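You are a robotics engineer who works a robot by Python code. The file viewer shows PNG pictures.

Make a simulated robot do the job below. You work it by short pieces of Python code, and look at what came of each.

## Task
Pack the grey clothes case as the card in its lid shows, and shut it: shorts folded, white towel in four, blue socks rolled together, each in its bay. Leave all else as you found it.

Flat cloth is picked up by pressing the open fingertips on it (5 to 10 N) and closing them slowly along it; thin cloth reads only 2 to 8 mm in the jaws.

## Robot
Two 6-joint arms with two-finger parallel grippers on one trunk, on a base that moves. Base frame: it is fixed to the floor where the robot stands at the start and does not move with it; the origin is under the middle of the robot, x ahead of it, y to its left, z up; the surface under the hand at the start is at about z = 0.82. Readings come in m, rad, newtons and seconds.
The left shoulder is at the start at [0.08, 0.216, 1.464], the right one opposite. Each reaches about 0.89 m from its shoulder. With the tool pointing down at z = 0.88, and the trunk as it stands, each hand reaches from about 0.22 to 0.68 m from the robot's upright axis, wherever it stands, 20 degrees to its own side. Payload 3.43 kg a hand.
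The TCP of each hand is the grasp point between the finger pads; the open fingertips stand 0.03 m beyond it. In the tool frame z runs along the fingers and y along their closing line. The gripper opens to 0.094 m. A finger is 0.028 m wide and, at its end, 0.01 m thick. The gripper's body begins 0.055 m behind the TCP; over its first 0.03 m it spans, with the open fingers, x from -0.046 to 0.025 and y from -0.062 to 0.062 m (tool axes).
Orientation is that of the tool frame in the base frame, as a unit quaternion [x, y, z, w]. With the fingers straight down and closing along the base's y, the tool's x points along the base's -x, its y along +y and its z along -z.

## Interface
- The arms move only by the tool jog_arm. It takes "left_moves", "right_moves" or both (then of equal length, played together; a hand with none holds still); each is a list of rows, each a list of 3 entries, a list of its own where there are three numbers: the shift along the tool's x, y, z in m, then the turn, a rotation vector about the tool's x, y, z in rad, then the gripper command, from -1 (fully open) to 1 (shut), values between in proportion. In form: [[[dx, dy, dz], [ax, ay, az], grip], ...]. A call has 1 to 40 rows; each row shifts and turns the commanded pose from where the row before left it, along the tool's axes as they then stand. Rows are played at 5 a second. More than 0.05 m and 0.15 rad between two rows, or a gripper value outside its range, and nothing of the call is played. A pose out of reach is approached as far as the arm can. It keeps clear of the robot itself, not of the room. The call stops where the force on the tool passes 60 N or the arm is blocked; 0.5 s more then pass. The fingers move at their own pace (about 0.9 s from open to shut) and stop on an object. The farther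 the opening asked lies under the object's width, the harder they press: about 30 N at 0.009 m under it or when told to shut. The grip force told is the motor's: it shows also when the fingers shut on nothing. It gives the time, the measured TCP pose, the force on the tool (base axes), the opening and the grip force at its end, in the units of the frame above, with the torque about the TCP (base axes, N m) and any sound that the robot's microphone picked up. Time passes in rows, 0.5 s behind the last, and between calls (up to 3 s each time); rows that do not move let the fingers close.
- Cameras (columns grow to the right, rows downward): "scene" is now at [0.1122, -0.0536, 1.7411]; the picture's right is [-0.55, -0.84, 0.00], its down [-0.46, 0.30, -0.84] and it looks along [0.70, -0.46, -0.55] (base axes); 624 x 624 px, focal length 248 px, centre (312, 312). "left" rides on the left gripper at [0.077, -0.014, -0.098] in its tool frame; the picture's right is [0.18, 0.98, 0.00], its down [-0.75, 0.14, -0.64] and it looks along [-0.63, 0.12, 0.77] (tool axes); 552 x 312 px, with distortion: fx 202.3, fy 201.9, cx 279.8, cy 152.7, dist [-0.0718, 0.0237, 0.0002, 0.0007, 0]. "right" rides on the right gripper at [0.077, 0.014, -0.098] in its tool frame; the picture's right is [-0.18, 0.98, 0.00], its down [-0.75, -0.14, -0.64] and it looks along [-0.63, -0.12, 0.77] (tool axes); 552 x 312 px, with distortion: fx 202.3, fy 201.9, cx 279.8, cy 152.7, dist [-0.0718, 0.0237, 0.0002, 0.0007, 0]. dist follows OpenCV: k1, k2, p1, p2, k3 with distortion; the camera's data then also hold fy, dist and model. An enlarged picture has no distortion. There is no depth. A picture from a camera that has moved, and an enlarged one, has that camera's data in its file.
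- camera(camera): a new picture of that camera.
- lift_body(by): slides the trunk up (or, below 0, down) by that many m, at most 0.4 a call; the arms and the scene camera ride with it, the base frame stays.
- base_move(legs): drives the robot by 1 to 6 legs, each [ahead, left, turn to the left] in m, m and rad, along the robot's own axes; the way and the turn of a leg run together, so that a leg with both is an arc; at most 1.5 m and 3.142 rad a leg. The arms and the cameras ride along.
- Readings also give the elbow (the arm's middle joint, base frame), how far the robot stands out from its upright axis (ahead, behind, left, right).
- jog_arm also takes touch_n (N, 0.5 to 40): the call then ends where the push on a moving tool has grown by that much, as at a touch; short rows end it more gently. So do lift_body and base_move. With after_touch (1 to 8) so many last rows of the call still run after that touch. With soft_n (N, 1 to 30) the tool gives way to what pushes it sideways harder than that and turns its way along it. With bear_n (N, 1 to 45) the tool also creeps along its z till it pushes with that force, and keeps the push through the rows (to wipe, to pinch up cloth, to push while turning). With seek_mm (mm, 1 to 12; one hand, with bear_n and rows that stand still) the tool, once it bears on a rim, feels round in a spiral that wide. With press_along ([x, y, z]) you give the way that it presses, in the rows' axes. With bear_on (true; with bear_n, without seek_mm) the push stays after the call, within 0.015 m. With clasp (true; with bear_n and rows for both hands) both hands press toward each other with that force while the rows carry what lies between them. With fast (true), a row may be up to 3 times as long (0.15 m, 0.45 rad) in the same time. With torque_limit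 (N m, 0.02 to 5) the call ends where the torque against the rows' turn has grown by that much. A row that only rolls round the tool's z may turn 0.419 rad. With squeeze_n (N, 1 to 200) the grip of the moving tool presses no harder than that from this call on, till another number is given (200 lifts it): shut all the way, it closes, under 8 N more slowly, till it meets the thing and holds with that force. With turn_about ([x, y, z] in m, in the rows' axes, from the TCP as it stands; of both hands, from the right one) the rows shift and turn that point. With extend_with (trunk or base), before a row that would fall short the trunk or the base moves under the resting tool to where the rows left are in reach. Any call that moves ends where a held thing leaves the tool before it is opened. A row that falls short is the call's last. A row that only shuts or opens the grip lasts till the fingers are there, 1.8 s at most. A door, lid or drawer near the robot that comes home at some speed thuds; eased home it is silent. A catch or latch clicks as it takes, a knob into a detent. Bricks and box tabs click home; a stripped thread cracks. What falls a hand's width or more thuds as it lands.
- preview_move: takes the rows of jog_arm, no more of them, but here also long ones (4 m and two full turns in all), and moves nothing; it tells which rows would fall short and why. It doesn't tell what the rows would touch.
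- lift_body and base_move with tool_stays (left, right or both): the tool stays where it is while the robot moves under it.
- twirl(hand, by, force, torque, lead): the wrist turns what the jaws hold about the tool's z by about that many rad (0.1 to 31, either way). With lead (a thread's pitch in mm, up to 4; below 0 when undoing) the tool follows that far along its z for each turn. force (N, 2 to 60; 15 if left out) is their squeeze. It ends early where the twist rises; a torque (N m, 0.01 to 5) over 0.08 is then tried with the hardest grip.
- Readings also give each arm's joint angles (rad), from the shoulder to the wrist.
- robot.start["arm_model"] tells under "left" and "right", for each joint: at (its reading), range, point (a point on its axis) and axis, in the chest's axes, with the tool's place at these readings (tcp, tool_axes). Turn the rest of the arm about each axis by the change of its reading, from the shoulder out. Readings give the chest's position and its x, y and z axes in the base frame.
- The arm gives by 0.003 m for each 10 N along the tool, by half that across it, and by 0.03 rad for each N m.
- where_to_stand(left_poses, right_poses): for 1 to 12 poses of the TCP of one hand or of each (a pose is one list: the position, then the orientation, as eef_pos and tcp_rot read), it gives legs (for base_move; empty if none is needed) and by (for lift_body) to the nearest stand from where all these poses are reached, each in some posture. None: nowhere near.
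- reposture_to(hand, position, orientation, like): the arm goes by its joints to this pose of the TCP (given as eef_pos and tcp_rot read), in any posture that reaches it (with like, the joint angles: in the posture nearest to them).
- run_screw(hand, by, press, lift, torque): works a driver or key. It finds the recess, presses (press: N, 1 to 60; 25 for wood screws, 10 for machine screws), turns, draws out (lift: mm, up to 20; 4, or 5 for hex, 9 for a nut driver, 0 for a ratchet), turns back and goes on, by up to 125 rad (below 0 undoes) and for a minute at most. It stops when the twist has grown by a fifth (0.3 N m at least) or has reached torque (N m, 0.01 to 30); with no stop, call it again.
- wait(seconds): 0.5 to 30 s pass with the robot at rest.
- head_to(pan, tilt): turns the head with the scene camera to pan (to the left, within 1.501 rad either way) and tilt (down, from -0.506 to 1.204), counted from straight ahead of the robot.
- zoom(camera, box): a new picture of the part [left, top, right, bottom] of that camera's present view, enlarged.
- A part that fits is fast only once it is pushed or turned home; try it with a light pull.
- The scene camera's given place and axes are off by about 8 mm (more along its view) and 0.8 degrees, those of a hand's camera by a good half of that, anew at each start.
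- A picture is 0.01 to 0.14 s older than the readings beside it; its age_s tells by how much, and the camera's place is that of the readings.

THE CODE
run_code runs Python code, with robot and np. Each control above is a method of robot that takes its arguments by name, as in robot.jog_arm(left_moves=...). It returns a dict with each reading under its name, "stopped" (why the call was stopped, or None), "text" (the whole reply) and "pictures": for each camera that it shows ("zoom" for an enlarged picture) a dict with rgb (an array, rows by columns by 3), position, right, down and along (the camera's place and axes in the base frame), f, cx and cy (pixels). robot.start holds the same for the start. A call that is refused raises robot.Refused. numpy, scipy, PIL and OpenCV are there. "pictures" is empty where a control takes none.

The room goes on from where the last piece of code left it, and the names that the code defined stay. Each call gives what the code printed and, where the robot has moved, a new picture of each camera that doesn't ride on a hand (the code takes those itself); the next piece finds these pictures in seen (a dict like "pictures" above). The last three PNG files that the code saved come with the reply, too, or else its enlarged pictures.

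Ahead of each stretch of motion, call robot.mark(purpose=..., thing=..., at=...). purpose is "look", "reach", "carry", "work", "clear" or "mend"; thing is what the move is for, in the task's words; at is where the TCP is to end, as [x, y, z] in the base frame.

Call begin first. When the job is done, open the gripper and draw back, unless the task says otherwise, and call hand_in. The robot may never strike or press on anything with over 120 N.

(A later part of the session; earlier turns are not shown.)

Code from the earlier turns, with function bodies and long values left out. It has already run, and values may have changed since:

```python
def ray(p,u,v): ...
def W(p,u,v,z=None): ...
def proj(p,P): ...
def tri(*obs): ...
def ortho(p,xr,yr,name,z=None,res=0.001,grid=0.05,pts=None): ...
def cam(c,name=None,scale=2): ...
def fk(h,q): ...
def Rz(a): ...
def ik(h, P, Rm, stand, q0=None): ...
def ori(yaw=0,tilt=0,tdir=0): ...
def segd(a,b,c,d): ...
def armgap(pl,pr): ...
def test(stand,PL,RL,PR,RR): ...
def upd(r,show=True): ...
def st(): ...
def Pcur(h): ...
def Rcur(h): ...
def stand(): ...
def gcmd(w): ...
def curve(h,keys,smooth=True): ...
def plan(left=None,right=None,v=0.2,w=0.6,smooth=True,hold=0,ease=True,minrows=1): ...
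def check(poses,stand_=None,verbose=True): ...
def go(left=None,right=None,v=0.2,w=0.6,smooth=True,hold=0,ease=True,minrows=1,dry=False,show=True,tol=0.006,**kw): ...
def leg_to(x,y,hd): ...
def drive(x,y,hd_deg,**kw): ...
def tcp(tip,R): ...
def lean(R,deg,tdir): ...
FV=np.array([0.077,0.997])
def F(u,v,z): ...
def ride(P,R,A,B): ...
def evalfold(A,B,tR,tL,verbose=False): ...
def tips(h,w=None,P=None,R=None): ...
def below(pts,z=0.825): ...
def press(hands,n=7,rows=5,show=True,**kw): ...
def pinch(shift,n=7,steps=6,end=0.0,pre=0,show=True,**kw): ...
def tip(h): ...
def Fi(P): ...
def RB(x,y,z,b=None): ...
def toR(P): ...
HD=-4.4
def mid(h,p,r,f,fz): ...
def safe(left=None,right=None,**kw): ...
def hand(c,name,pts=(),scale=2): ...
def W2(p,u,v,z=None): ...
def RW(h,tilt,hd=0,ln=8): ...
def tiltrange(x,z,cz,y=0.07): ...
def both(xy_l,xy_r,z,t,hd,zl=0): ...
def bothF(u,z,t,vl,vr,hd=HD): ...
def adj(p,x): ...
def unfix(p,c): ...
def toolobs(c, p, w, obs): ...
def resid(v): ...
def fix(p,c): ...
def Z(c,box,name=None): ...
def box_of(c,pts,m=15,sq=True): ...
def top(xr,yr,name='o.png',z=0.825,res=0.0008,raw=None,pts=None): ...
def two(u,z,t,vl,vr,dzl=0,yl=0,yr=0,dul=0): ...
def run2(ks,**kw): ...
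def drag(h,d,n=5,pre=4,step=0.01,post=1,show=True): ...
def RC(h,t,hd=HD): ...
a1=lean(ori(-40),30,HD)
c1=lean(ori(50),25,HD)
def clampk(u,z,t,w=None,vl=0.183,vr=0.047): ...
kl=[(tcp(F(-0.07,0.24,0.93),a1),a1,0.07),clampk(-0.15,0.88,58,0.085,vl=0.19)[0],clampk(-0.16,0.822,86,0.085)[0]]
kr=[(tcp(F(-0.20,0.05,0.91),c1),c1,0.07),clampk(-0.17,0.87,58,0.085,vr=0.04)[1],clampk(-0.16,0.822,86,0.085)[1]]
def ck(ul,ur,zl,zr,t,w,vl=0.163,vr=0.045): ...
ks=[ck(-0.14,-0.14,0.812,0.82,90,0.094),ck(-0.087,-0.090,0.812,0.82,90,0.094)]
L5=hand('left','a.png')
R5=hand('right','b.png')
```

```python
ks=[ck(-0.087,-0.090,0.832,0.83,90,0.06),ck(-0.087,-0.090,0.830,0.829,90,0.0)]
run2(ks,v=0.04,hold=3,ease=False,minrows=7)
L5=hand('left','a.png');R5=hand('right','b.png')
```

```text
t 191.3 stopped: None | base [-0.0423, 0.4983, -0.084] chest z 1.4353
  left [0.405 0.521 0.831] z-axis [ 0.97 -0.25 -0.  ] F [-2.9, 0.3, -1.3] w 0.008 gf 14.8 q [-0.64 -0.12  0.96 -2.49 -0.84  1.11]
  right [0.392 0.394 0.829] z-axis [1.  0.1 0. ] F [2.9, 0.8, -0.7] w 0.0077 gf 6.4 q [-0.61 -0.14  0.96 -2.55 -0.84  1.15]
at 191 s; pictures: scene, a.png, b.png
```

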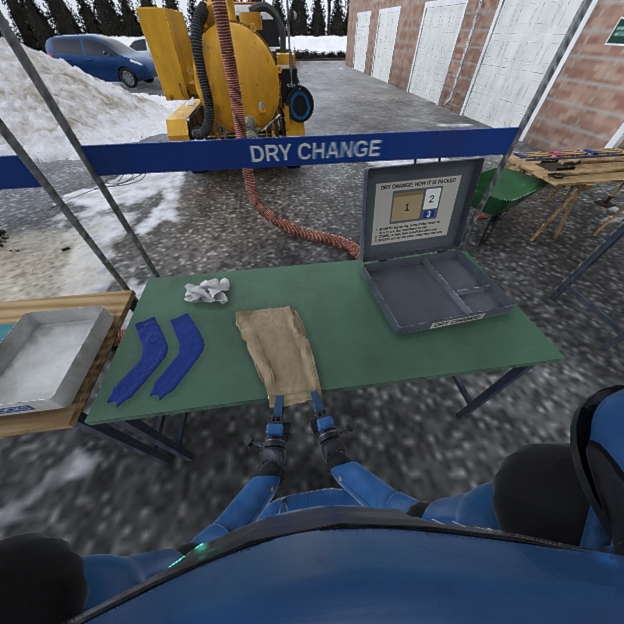

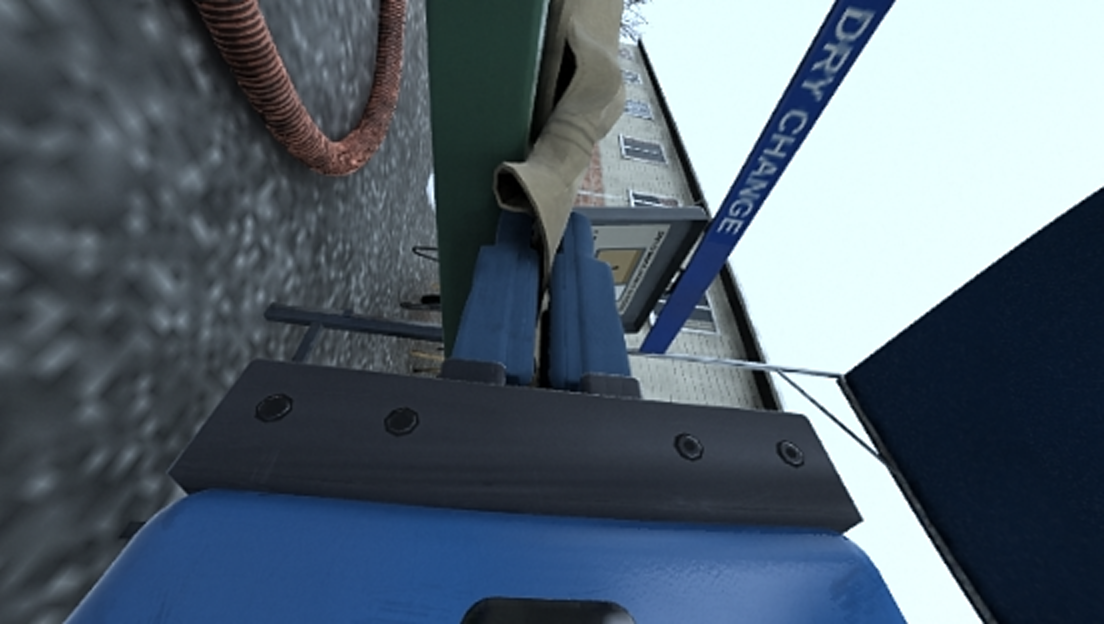

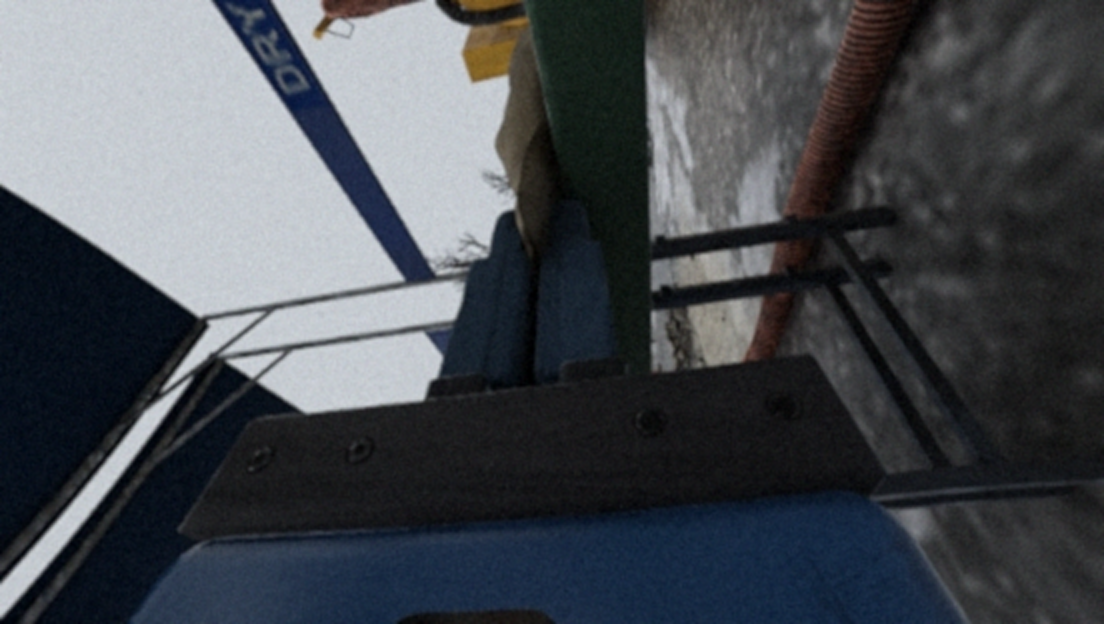

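```python
robot.mark(purpose="work",thing="shorts",at=F(0.11,0.16,0.875).tolist())
def ck2(u,z,t,w=None,d=0.010,vl=0.163,vr=0.045): return ck(u+d,u,z,z,t,w,vl,vr)
ks=[ck2(-0.125,0.87,88,d=0.005),ck2(-0.17,0.98,78),ck2(-0.175,1.075,72)]
go([k[0] for k in ks],[k[1] for k in ks],dry=True,v=0.1)
run2(ks,v=0.1)
L5=hand('left','a.png');z7=top((0.25,0.9),(0.2,0.75),'b.png',0.828,res=0.001)
```

```text
left rows 16 max err 0.000 at 1 min elbow z 1.07 max dq 0.13 end q [-0.91 -0.57  2.37 -0.95 -0.9  -0.54]
right rows 16 max err 0.000 at 1 min elbow z 1.07 max dq 0.13 end q [-0.91 -0.61  2.39 -0.95 -0.87 -0.52]
min arm gap 0.13 at 0
every row is in reach
t 195.1 stopped: None | base [-0.0423, 0.4983, -0.084] chest z 1.4353
  left [0.328 0.527 1.083] z-axis [ 0.92 -0.25 -0.3 ] F [-1.5, 0.6, 0.7] w 0.008 gf 15.1 q [-0.9  -0.57  2.37 -0.95 -0.88 -0.54]
  right [0.309 0.4   1.084] z-axis [ 0.95  0.1  -0.3 ] F [2.1, -1.0, -1.0] w 0.0074 gf 6.4 q [-0.9  -0.61  2.39 -0.95 -0.88 -0.52]
at 196 s; pictures: scene, a.png, b.png
```

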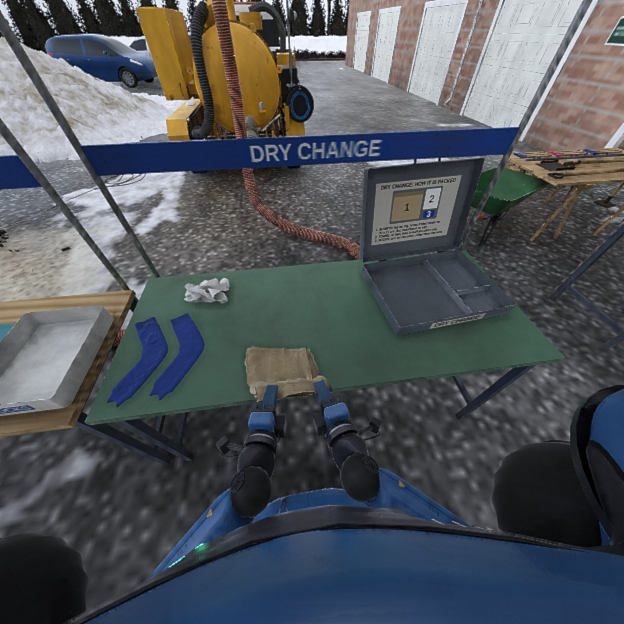

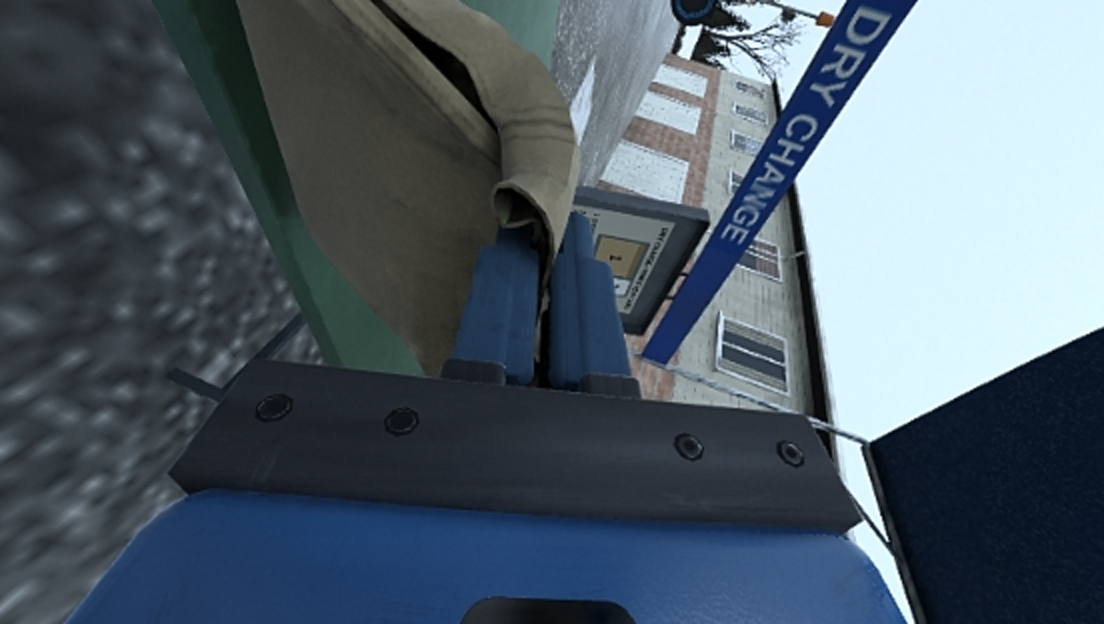

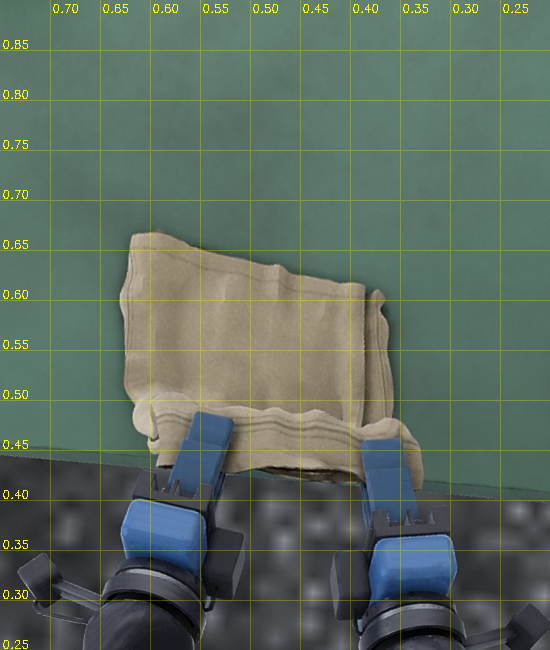

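```python
upd(robot.lift_body(by=0.05),False)
run2([ck2(-0.175,1.125,72,d=-0.008)],v=0.08,show=False)
z7=top((0.25,0.9),(0.2,0.75),'b.png',0.828,res=0.001);st()
L5=hand('left','a.png')
```

```text
t 198.0 stopped: None | base [-0.0423, 0.4983, -0.084] chest z 1.4852
  left [0.311 0.529 1.135] z-axis [ 0.92 -0.24 -0.31] F [-0.7, 1.7, -0.2] w 0.008 gf 15.5 q [-1.   -0.6   2.39 -1.   -0.97 -0.47]
  right [0.308 0.4   1.134] z-axis [ 0.95  0.1  -0.31] F [2.0, 0.7, -1.8] w 0.0074 gf 6.4 q [-0.91 -0.61  2.39 -0.96 -0.89 -0.52]
at 198 s; pictures: scene, b.png, a.png
```

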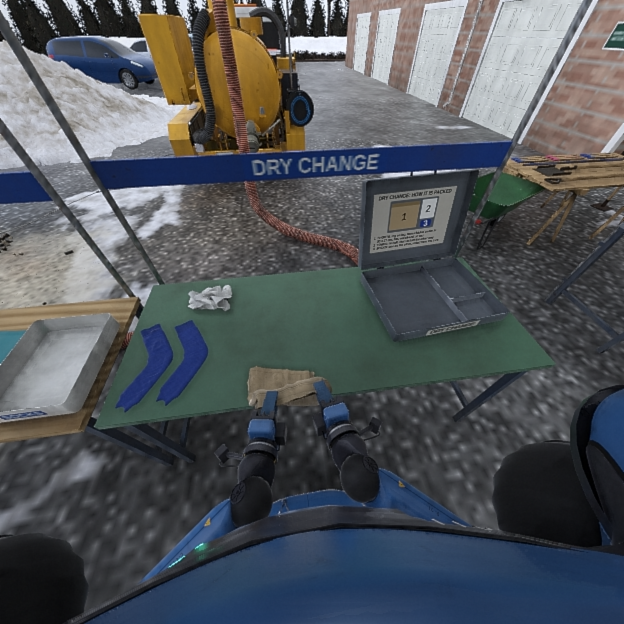

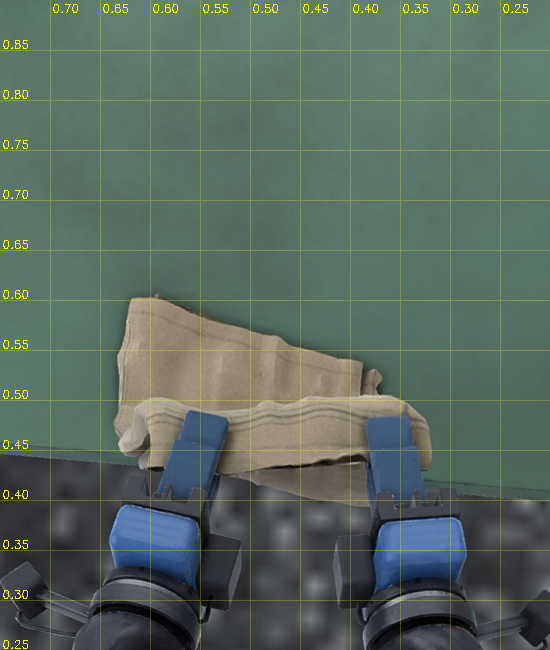

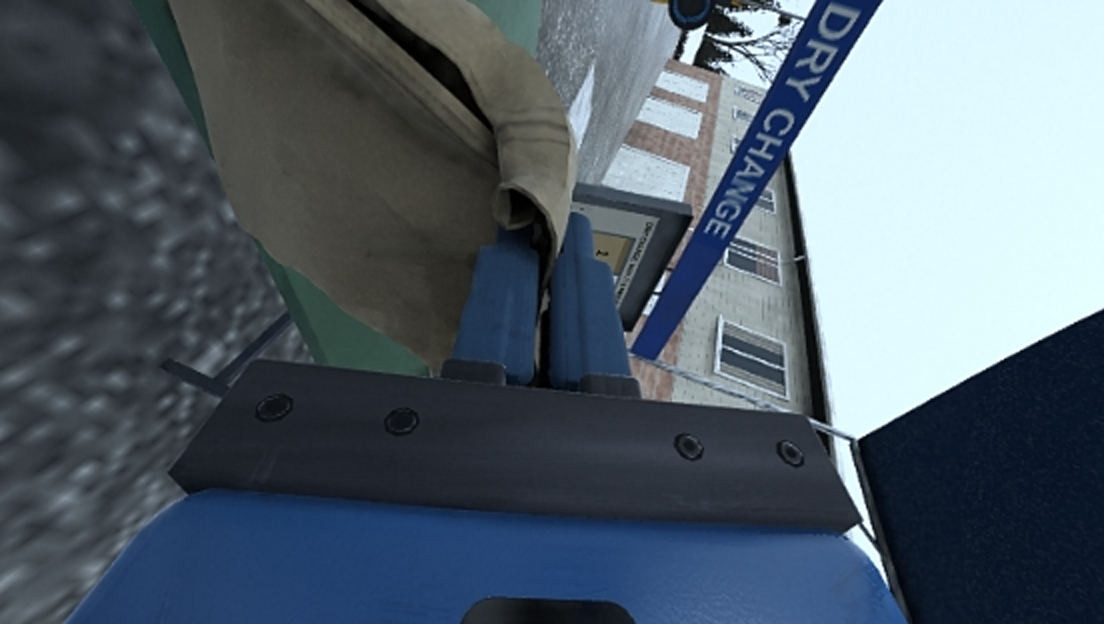

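```python
run2([ck2(-0.105,1.122,62,d=0.003)],v=0.1,show=False)
upd(robot.lift_body(by=-0.05),False)
ks=[ck2(-0.04,1.005,42,d=0.008,vl=0.162,vr=0.044),ck2(0.035,0.925,18,d=0.01,vl=0.160,vr=0.042),ck2(0.082,0.858,2,d=0.01,vl=0.159,vr=0.041)]
go([k[0] for k in ks],[k[1] for k in ks],dry=True,v=0.1)
run2(ks,v=0.1,w=0.45)
L5=hand('left','a.png');R5=hand('right','c.png');z7=top((0.25,0.9),(0.2,0.75),'b.png',0.835,res=0.001)
```

```text
left rows 17 max err 0.000 at 12 min elbow z 1.07 max dq 0.24 end q [-0.21  0.76  0.58  0.17 -1.27 -1.4 ]
right rows 17 max err 0.000 at 3 min elbow z 1.07 max dq 0.22 end q [-0.19  0.69  0.71  0.17 -1.34 -1.42]
min arm gap 0.13 at 0
every row is in reach
t 205.5 stopped: None | base [-0.0423, 0.4983, -0.084] chest z 1.435
  left [0.61  0.501 0.887] z-axis [ 0.02 -0.18 -0.98] F [-1.7, 0.4, -1.4] w 0.0077 gf 14.5 q [-0.22  0.77  0.56  0.17 -1.26 -1.4 ]
  right [0.591 0.375 0.885] z-axis [ 0.04  0.17 -0.98] F [1.2, 0.2, -1.0] w 0.0074 gf 5.9 q [-0.19  0.7   0.69  0.17 -1.33 -1.42]
at 206 s; pictures: scene, a.png, c.png, b.png
```

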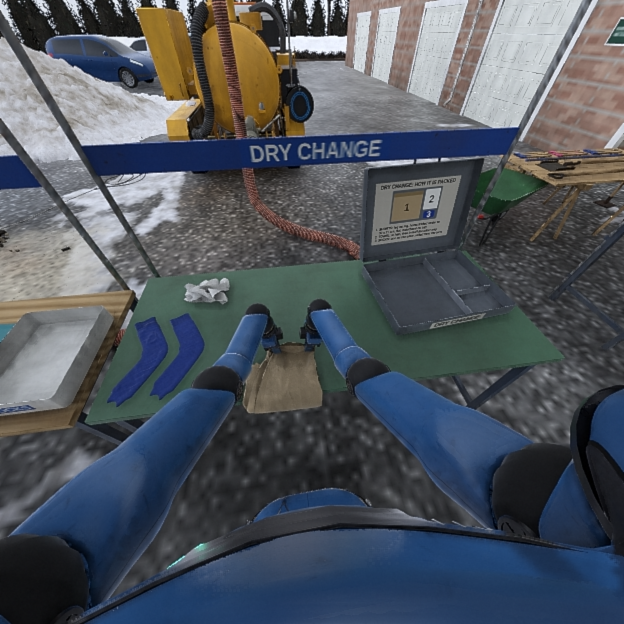

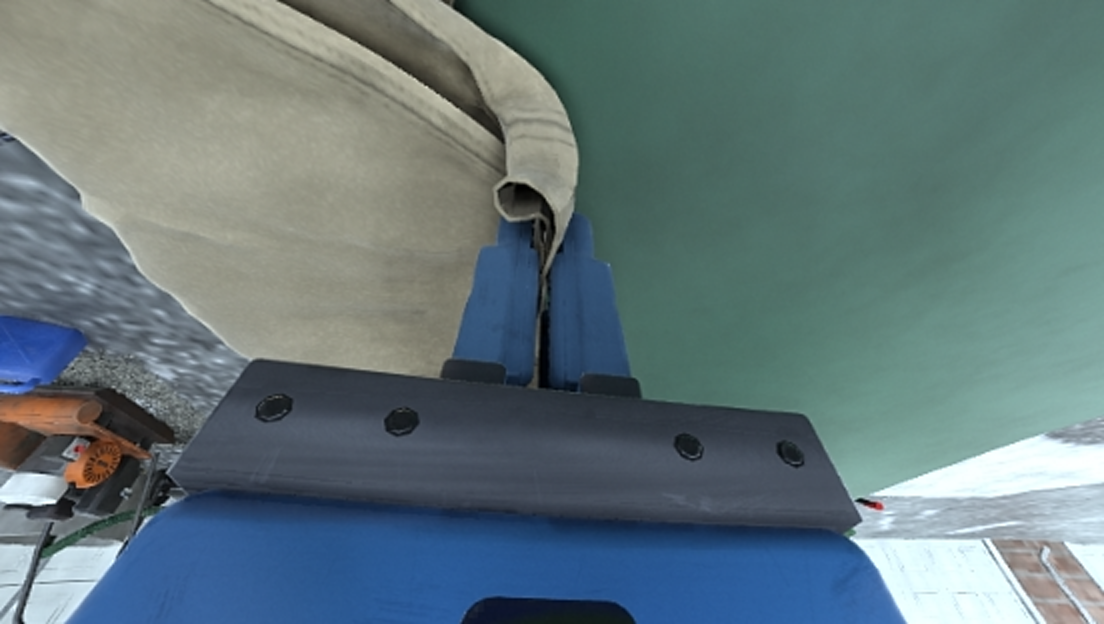

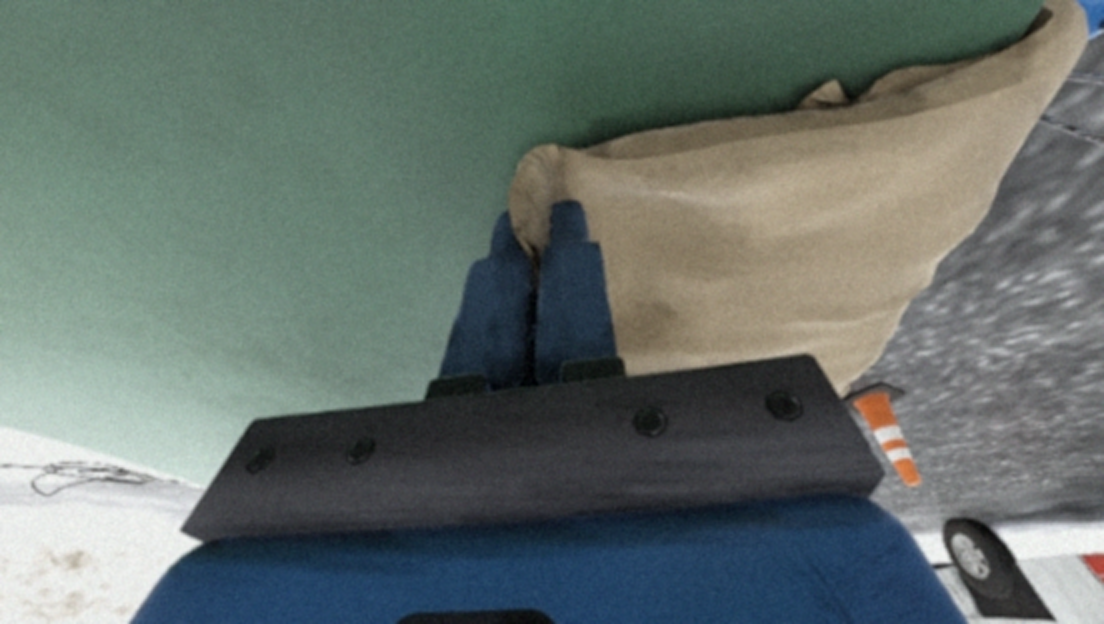

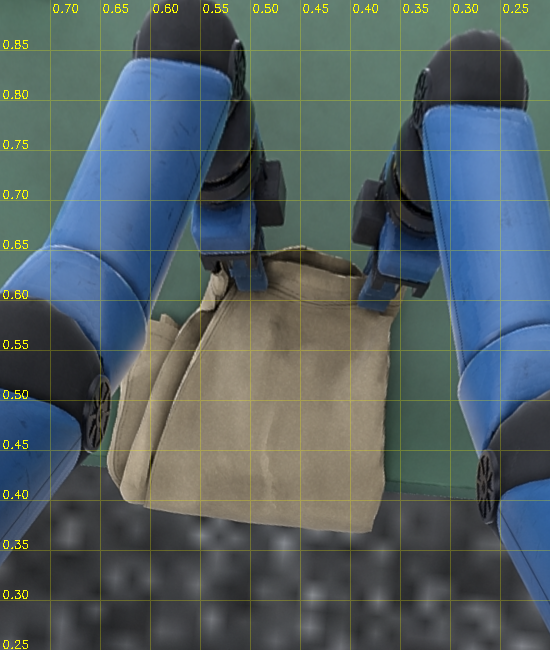

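```python
robot.mark(purpose="clear",thing="shorts",at=F(0.1,0.16,0.96).tolist())
ks=[ck2(0.10,0.85,6,0.05,d=0.01,vl=0.161,vr=0.039),ck2(0.145,0.848,18,0.06,d=0.01,vl=0.161,vr=0.039),ck2(0.13,0.92,28,0.07,d=0.01,vl=0.18,vr=0.03),ck2(0.0,0.95,40,0.09,d=0.01,vl=0.27,vr=0.0)]
run2(ks,v=0.11)
L5=hand('left','a.png');R5=hand('right','c.png');z7=top((0.25,0.8),(0.2,0.75),'b.png',0.835,res=0.001)
```

```text
t 209.5 stopped: None | base [-0.0424, 0.4983, -0.084] chest z 1.4351
  left [0.52  0.621 0.972] z-axis [ 0.62 -0.22 -0.75] F [-1.9, 2.3, 1.9] w 0.0896 gf 0.0 q [-0.04 -0.03  1.88  0.17 -1.16 -1.61]
  right [0.488 0.341 0.973] z-axis [ 0.64  0.13 -0.75] F [3.9, -0.8, -0.4] w 0.0896 gf 0.0 q [-0.2  -0.03  1.89  0.05 -1.14 -1.44]
at 209 s; pictures: scene, a.png, c.png, b.png
```

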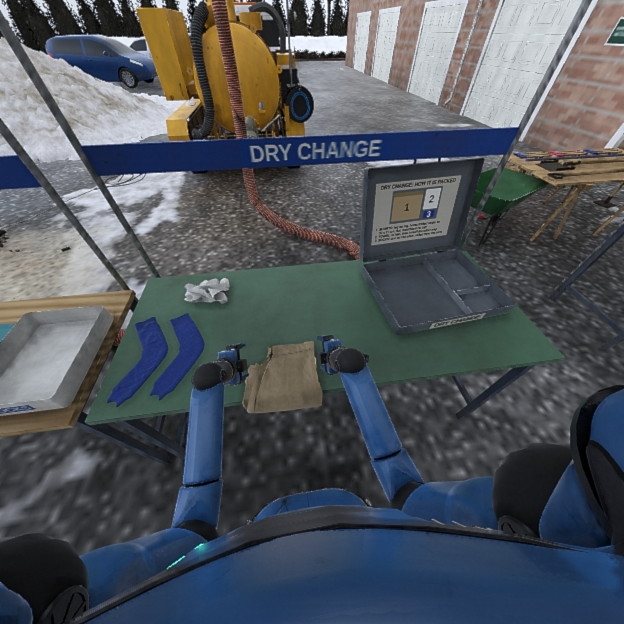

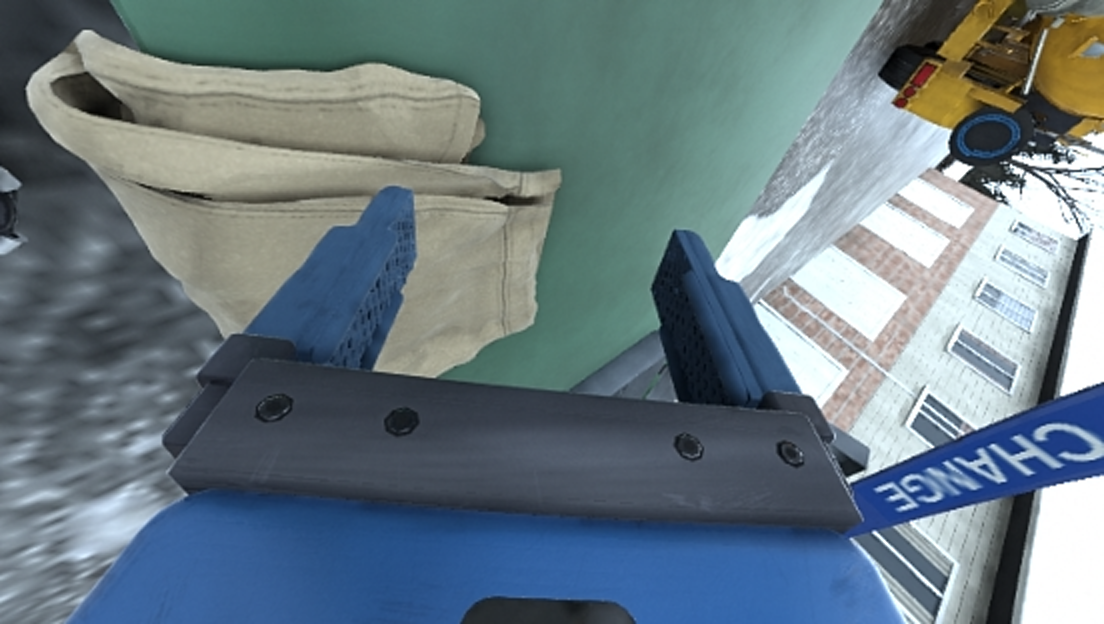

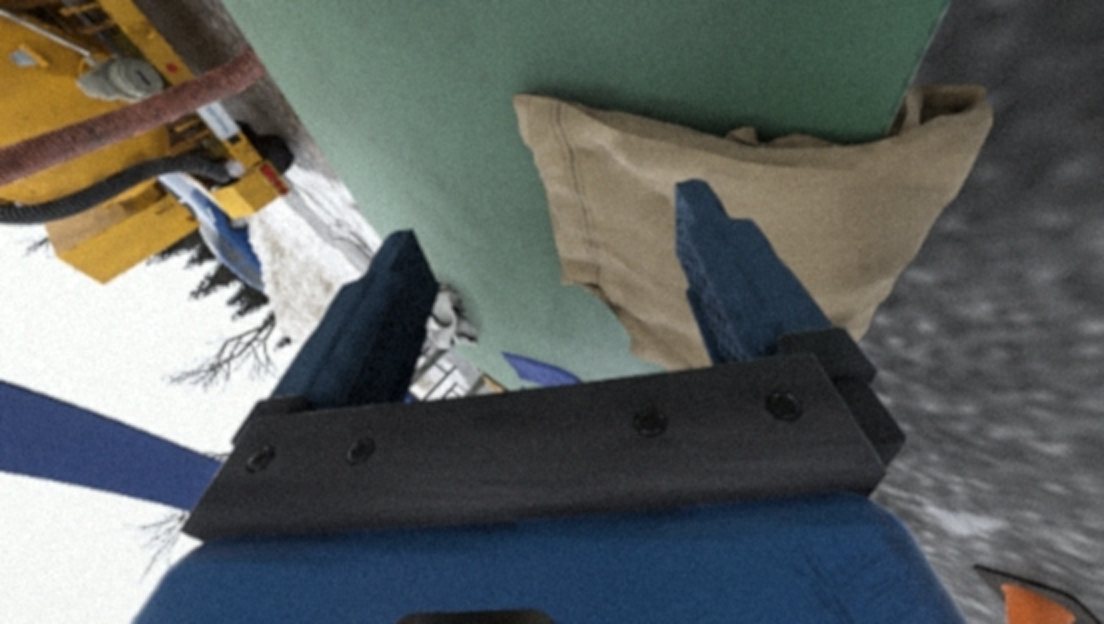

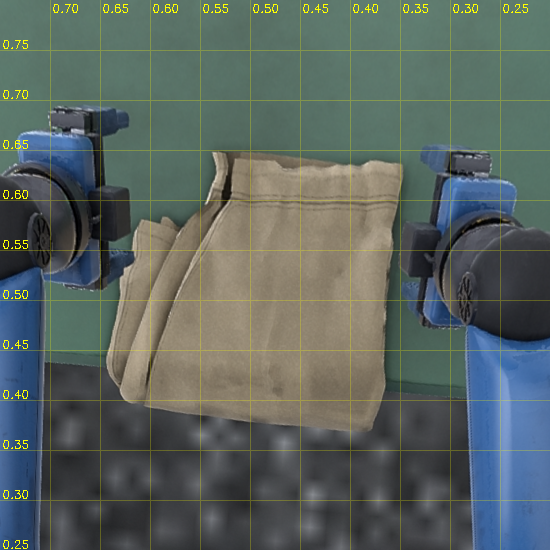

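```python
robot.mark(purpose="reach",thing="shorts",at=F(-0.123,0.228,0.826).tolist())
VL,VR=0.228,0.052
ks=[ck(-0.12,-0.13,0.94,0.94,58,0.094,0.245,0.04),ck(-0.175,-0.18,0.875,0.875,76,0.094,VL,VR),ck(-0.175,-0.18,0.825,0.825,88,0.094,VL,VR),ck(-0.155,-0.16,0.822,0.822,88,0.094,VL,VR)]
go([k[0] for k in ks],[k[1] for k in ks],dry=True,v=0.14,w=0.5)
run2(ks,v=0.14,w=0.5)
L5=hand('left','a.png');R5=hand('right','b.png')
```

```text
left rows 13 max err 0.000 at 11 min elbow z 1.07 max dq 0.84 end q [-0.54 -0.35  1.13 -2.62 -0.83  1.22]
right rows 13 max err 0.000 at 7 min elbow z 1.07 max dq 0.40 end q [-0.92 -0.26  1.07 -2.2  -0.97  0.95]
min arm gap 0.19 at 10
every row is in reach
t 213.6 stopped: None | base [-0.0423, 0.4983, -0.084] chest z 1.435
  left [0.342 0.591 0.823] z-axis [ 0.97 -0.25 -0.03] F [-2.8, 0.8, -0.6] w 0.0934 gf 0.0 q [-0.54 -0.34  1.13 -2.62 -0.82  1.22]
  right [0.323 0.407 0.823] z-axis [ 1.    0.09 -0.03] F [1.2, 1.3, -2.3] w 0.0934 gf 0.0 q [-0.92 -0.26  1.07 -2.18 -0.98  0.94]
at 214 s; pictures: scene, a.png, b.png
```

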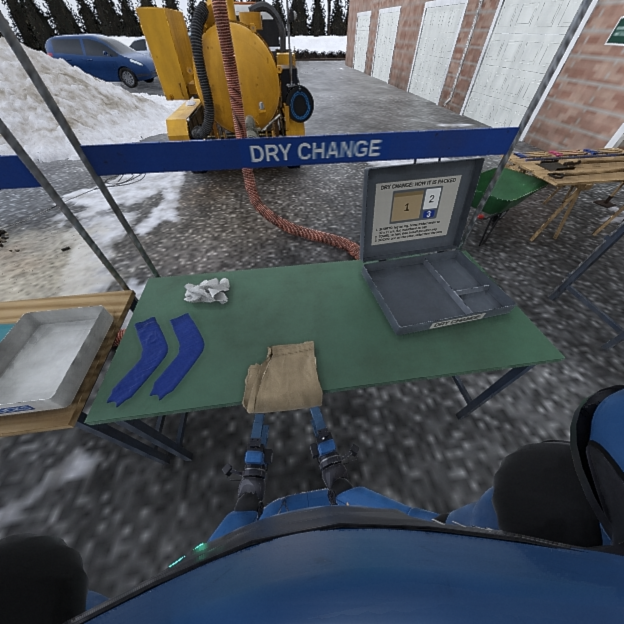

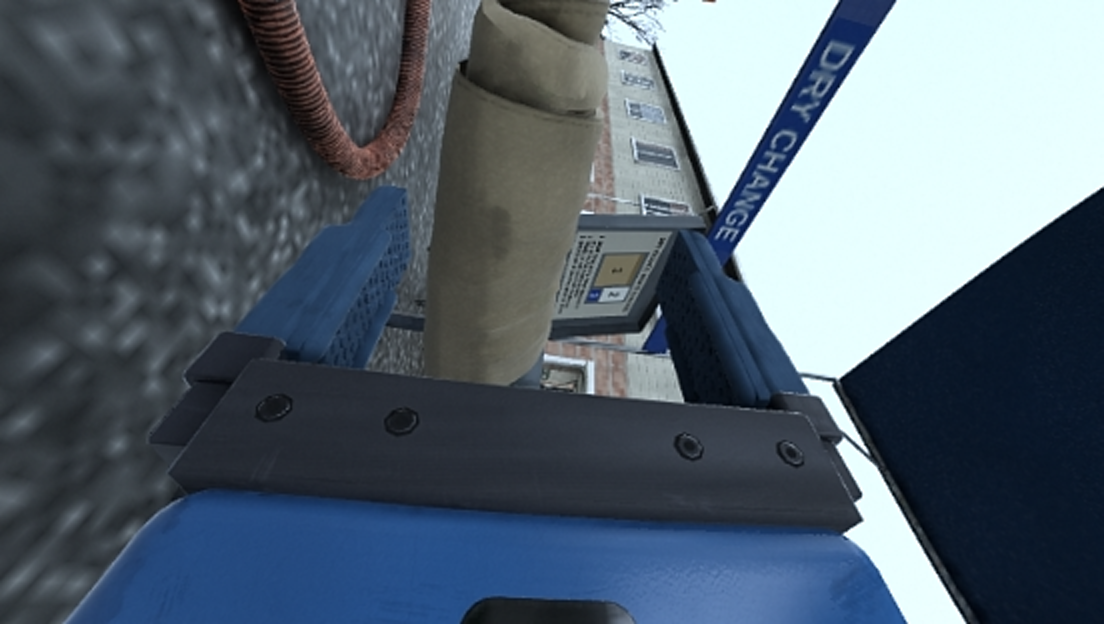

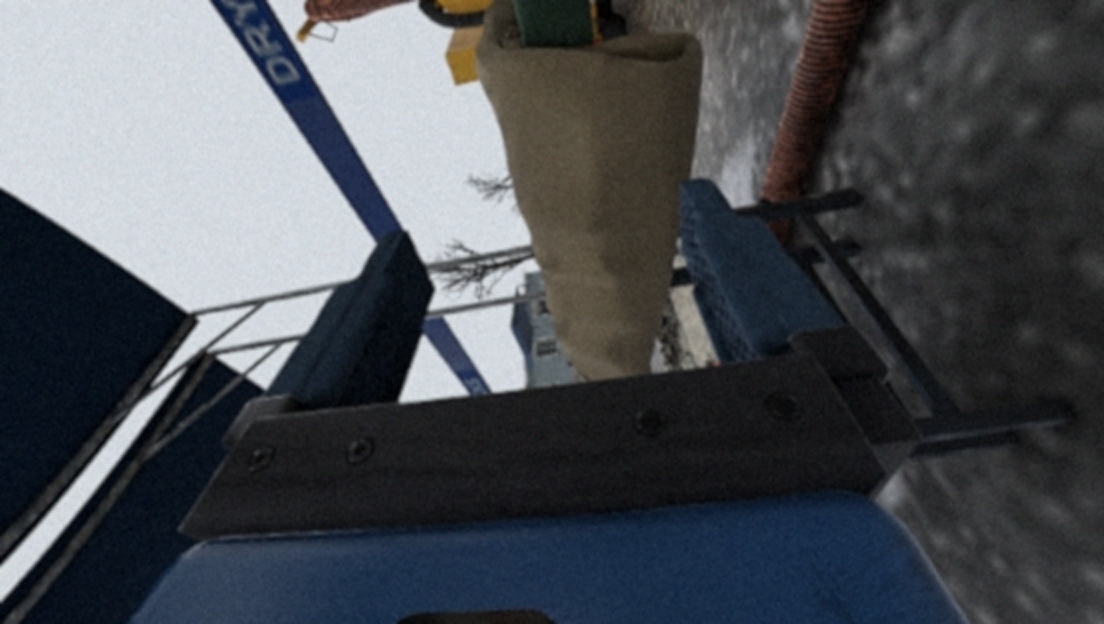

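```python
def Wv(p,u,v,vv):
    o,d=ray(p,u/2,v/2);t=(vv-Fi(o)[1])/(d[:2]@FV);return Fi(o+d*t)
for q in[(700,45),(680,62),(600,45),(520,50),(478,60),(640,35)]: print('R',q,Wv(R5,*q,0.025))
for q in[(457,68),(500,100),(550,116),(602,115)]: print('L',q,Wv(L5,*q,0.25))
```

```text
R (700, 45) [-0.091  0.025  0.75 ]
R (680, 62) [-0.104  0.025  0.762]
R (600, 45) [-0.067  0.025  0.788]
R (520, 50) [-0.05   0.025  0.825]
R (478, 60) [-0.05   0.025  0.846]
R (640, 35) [-0.065  0.025  0.769]
L (457, 68) [-0.071  0.25   0.771]
L (500, 100) [-0.095  0.25   0.795]
L (550, 116) [-0.1    0.25   0.817]
L (602, 115) [-0.089  0.25   0.839]
at 214 s; pictures: none, as the robot has not moved
```

```python
ks=[ck(-0.15,-0.15,0.806,0.795,91,0.094,VL,VR),ck(-0.115,-0.118,0.804,0.792,92,0.094,VL,VR),ck(-0.082,-0.085,0.806,0.795,92,0.094,VL,VR)]
go([k[0] for k in ks],[k[1] for k in ks],dry=True,v=0.06)
run2(ks,v=0.06)
L5=hand('left','a.png');R5=hand('right','b.png')
```

```text
left rows 10 max err 0.006 at 10 min elbow z 1.07 max dq 0.09 end q [-0.37 -0.08  0.75 -2.86 -0.95  1.39]
right rows 10 max err 0.000 at 10 min elbow z 1.07 max dq 0.14 end q [-0.62  0.09  0.45 -2.65 -1.12  1.32]
min arm gap 0.18 at 10
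left hand would fall short: row 8 (row 8: joint 4 at its end (1 is at the shoulder); short by 0.012 m and 0.0 rad; another posture of the arm reaches the last pose; with extend_with the robot looks for a place from which the rows are in reach)
left rows 10 max err 0.006 at 10 min elbow z 1.07 max dq 0.09 end q [-0.37 -0.08  0.75 -2.86 -0.95  1.39]
right rows 10 max err 0.000 at 10 min elbow z 1.07 max dq 0.14 end q [-0.62  0.09  0.45 -2.65 -1.12  1.32]
min arm gap 0.18 at 10
left hand would fall short: row 8 (row 8: joint 4 at its end (1 is at the shoulder); short by 0.012 m and 0.0 rad; another posture of the arm reaches the last pose; with extend_with the robot looks for a place from which the rows are in reach)
Traceback (most recent call last):
  File "code77", line 3, in <module>
    run2(ks,v=0.06)
    ~~~~^^^^^^^^^^^
  File "code53", line 4, in run2
    def run2(ks,**kw): return safe([k[0] for k in ks],[k[1] for k in ks],**kw)
                              ~~~~^^^^^^^^^^^^^^^^^^^^^^^^^^^^^^^^^^^^^^^^^^^^
  File "code28", line 12, in safe
    check(poses);print(t);raise Exception('not played')
                          ^^^^^^^^^^^^^^^^^^^^^^^^^^^^^
Exception: not played
at 214 s; pictures: scene
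```

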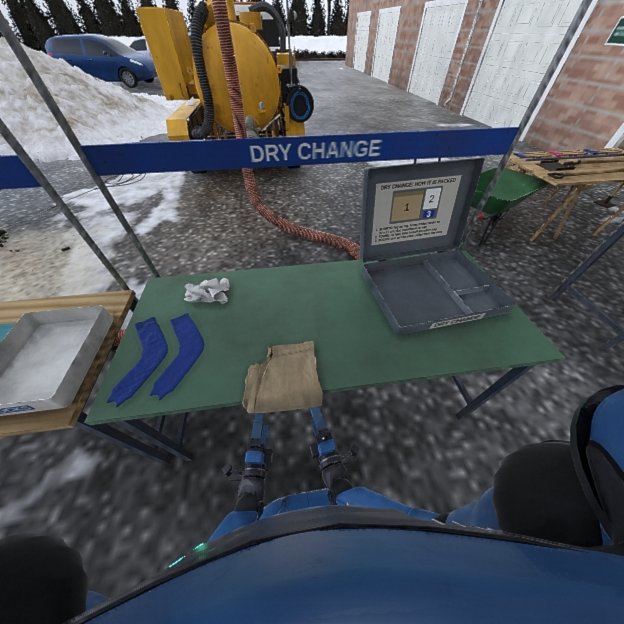

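```python
def ck(ul,ur,zl,zr,t,w,vl,vr,ln=1):
    a=RW('left',t,HD,ln);c=RW('right',t,HD,ln)
    return (tcp(F(ul,vl,zl),a),a,w),(tcp(F(ur,vr,zr),c),c,w)
ks=[ck(-0.15,-0.15,0.806,0.795,90,0.094,VL,VR,5),ck(-0.115,-0.118,0.804,0.792,90,0.094,VL,VR,2),ck(-0.082,-0.085,0.806,0.795,90,0.094,VL,VR)]
go([k[0] for k in ks],[k[1] for k in ks],dry=True,v=0.06)
run2(ks,v=0.06)
L5=hand('left','a.png');R5=hand('right','b.png')
```

```text
left rows 10 max err 0.000 at 2 min elbow z 1.07 max dq 0.08 end q [-0.52 -0.08  0.79 -2.51 -0.96  1.18]
right rows 10 max err 0.000 at 4 min elbow z 1.07 max dq 0.14 end q [-0.76  0.11  0.48 -2.31 -1.15  1.14]
min arm gap 0.18 at 10
every row is in reach
t 216.1 stopped: None | base [-0.0423, 0.4983, -0.084] chest z 1.435
  left [0.414 0.581 0.806] z-axis [ 1.  -0.1  0. ] F [-2.9, 0.7, -1.3] w 0.0934 gf 0.0 q [-0.5  -0.08  0.78 -2.54 -0.96  1.19]
  right [0.397 0.405 0.795] z-axis [ 1.   -0.06 -0.  ] F [0.5, 1.8, -1.9] w 0.0934 gf 0.1 q [-0.77  0.11  0.5  -2.3  -1.14  1.14]
at 216 s; pictures: scene, a.png, b.png
```

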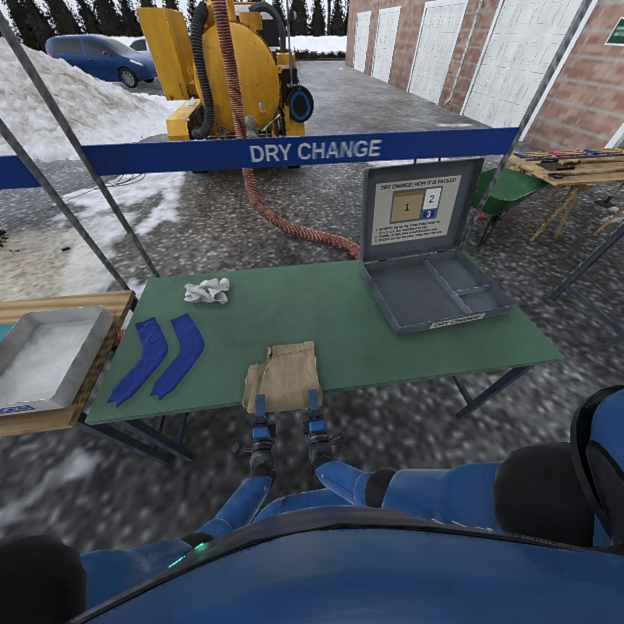

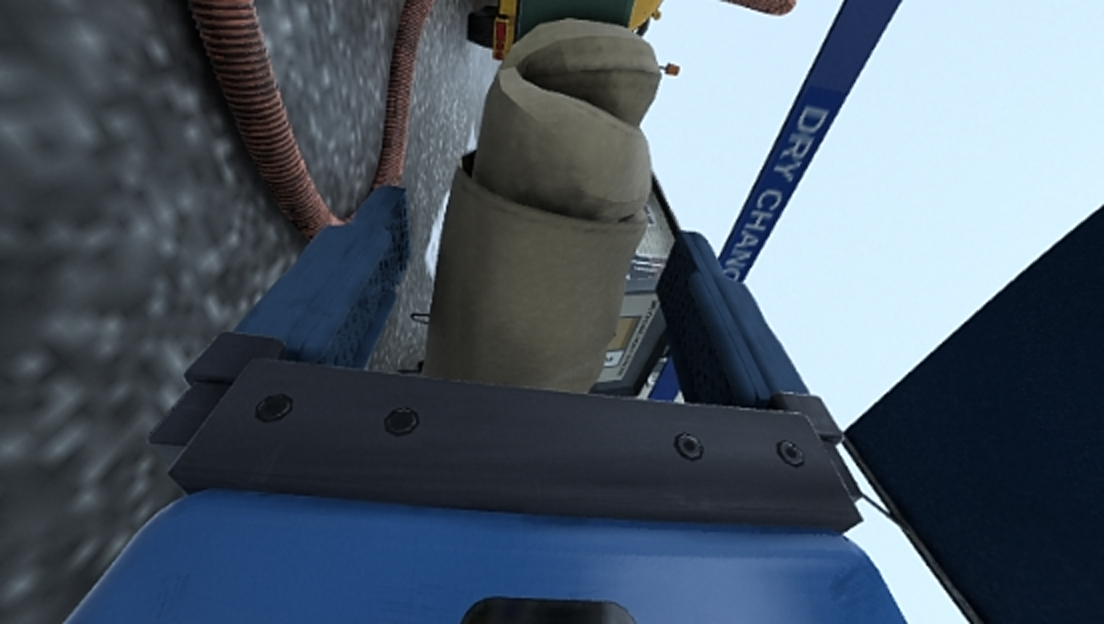

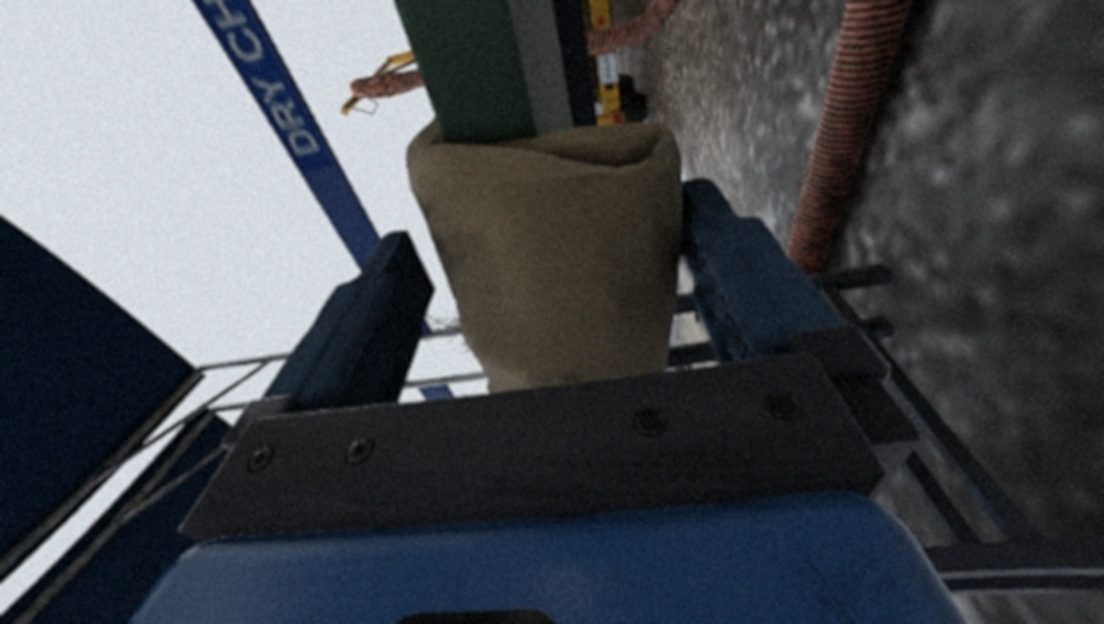

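```python
upd(robot.lift_body(by=-0.03,tool_stays='both'),False)
ks=[ck(-0.082,-0.085,0.802,0.787,93,0.094,VL,VR),ck(-0.061,-0.064,0.802,0.788,95,0.094,VL,VR)]
run2(ks,v=0.05)
L5=hand('left','a.png');R5=hand('right','b.png')
```

```text
t 218.7 stopped: None | base [-0.0423, 0.4983, -0.084] chest z 1.4058
  left [0.434 0.58  0.799] z-axis [ 0.99 -0.09  0.08] F [-0.2, -1.7, -0.3] w 0.0934 gf 0.1 q [-0.46 -0.04  0.78 -2.6  -1.    1.22]
  right [0.418 0.403 0.785] z-axis [ 0.99 -0.06  0.09] F [-0.7, 0.8, -0.3] w 0.0934 gf 0.5 q [-0.7   0.2   0.34 -2.42 -1.24  1.22]
at 219 s; pictures: scene, a.png, b.png
```

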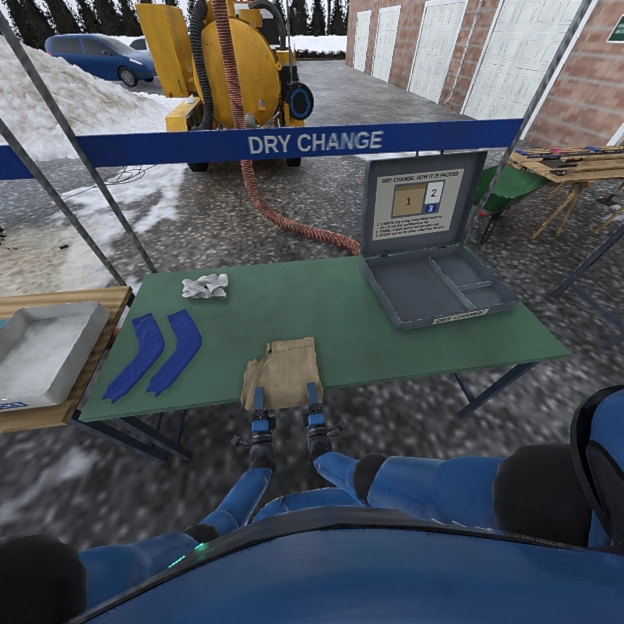

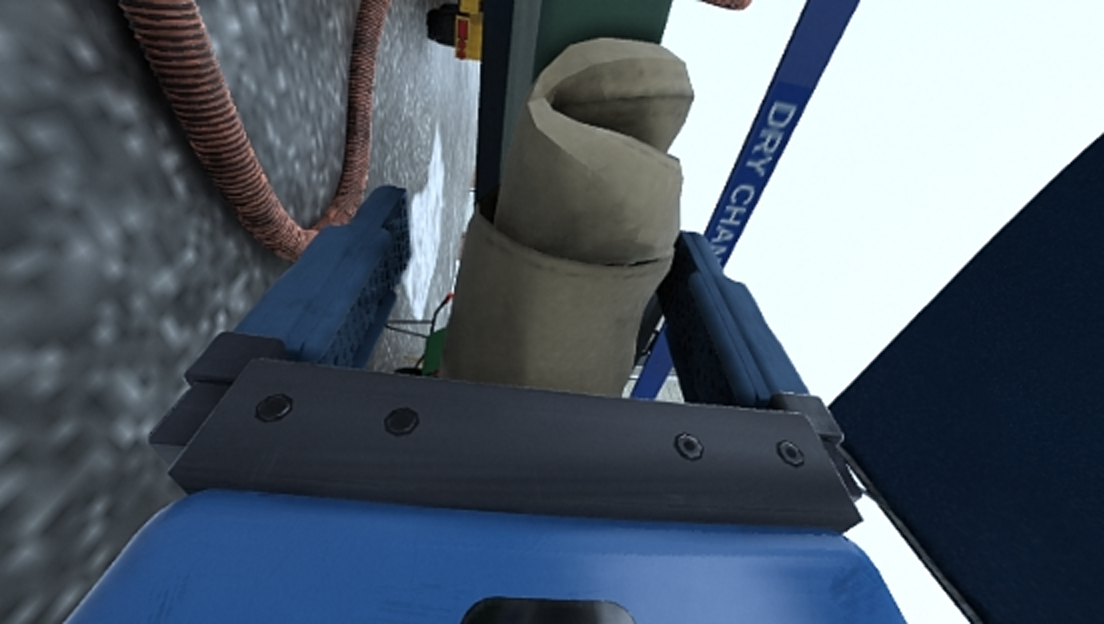

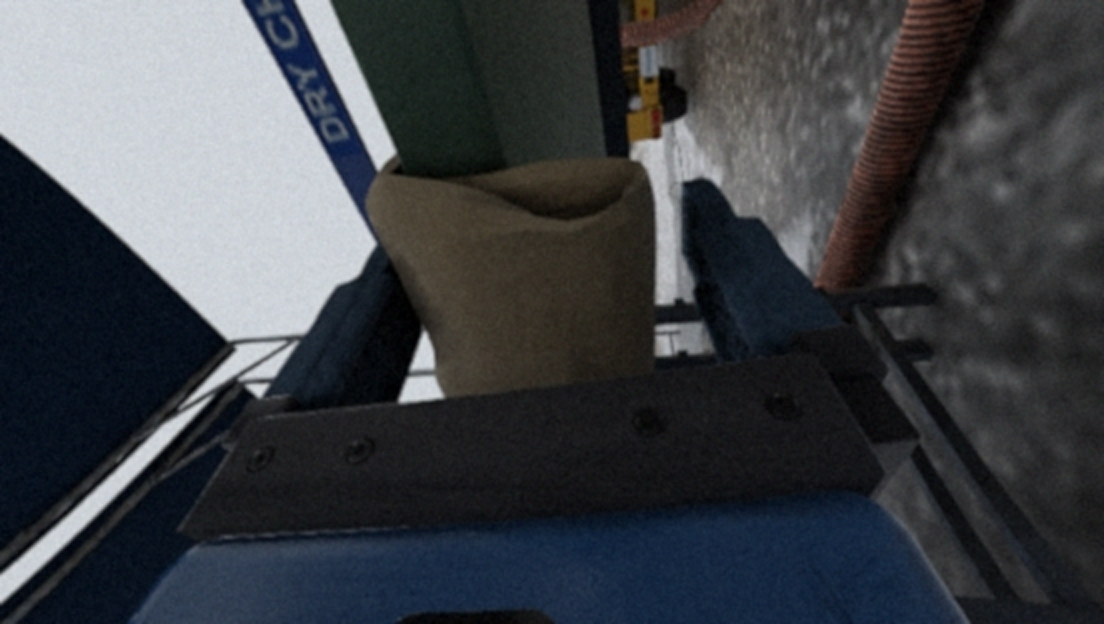

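```python
def lowk(ul,zl,ur,zr,t,w): return ck(ul,ur,zl+w/2,zr+w/2,t,w,VL,VR)
ks=[lowk(-0.063,0.770,-0.065,0.756,94,0.094),lowk(-0.08,0.779,-0.08,0.768,92,0.09),lowk(-0.094,0.795,-0.098,0.788,90,0.085),lowk(-0.101,0.82,-0.107,0.818,88,0.065)]
run2(ks,v=0.05)
L5=hand('left','a.png');R5=hand('right','b.png')
```

```text
t 221.2 stopped: None | base [-0.0423, 0.4983, -0.084] chest z 1.4058
  left [0.395 0.582 0.853] z-axis [ 1.   -0.09 -0.03] F [-0.5, 0.1, -0.4] w 0.0646 gf 0.3 q [-0.57 -0.33  1.37 -2.22 -0.73  0.82]
  right [0.375 0.407 0.852] z-axis [ 1.   -0.06 -0.04] F [2.1, 1.1, -2.9] w 0.0646 gf 0.5 q [-0.84 -0.24  1.31 -1.96 -0.91  0.62]
at 221 s; pictures: scene, a.png, b.png
```

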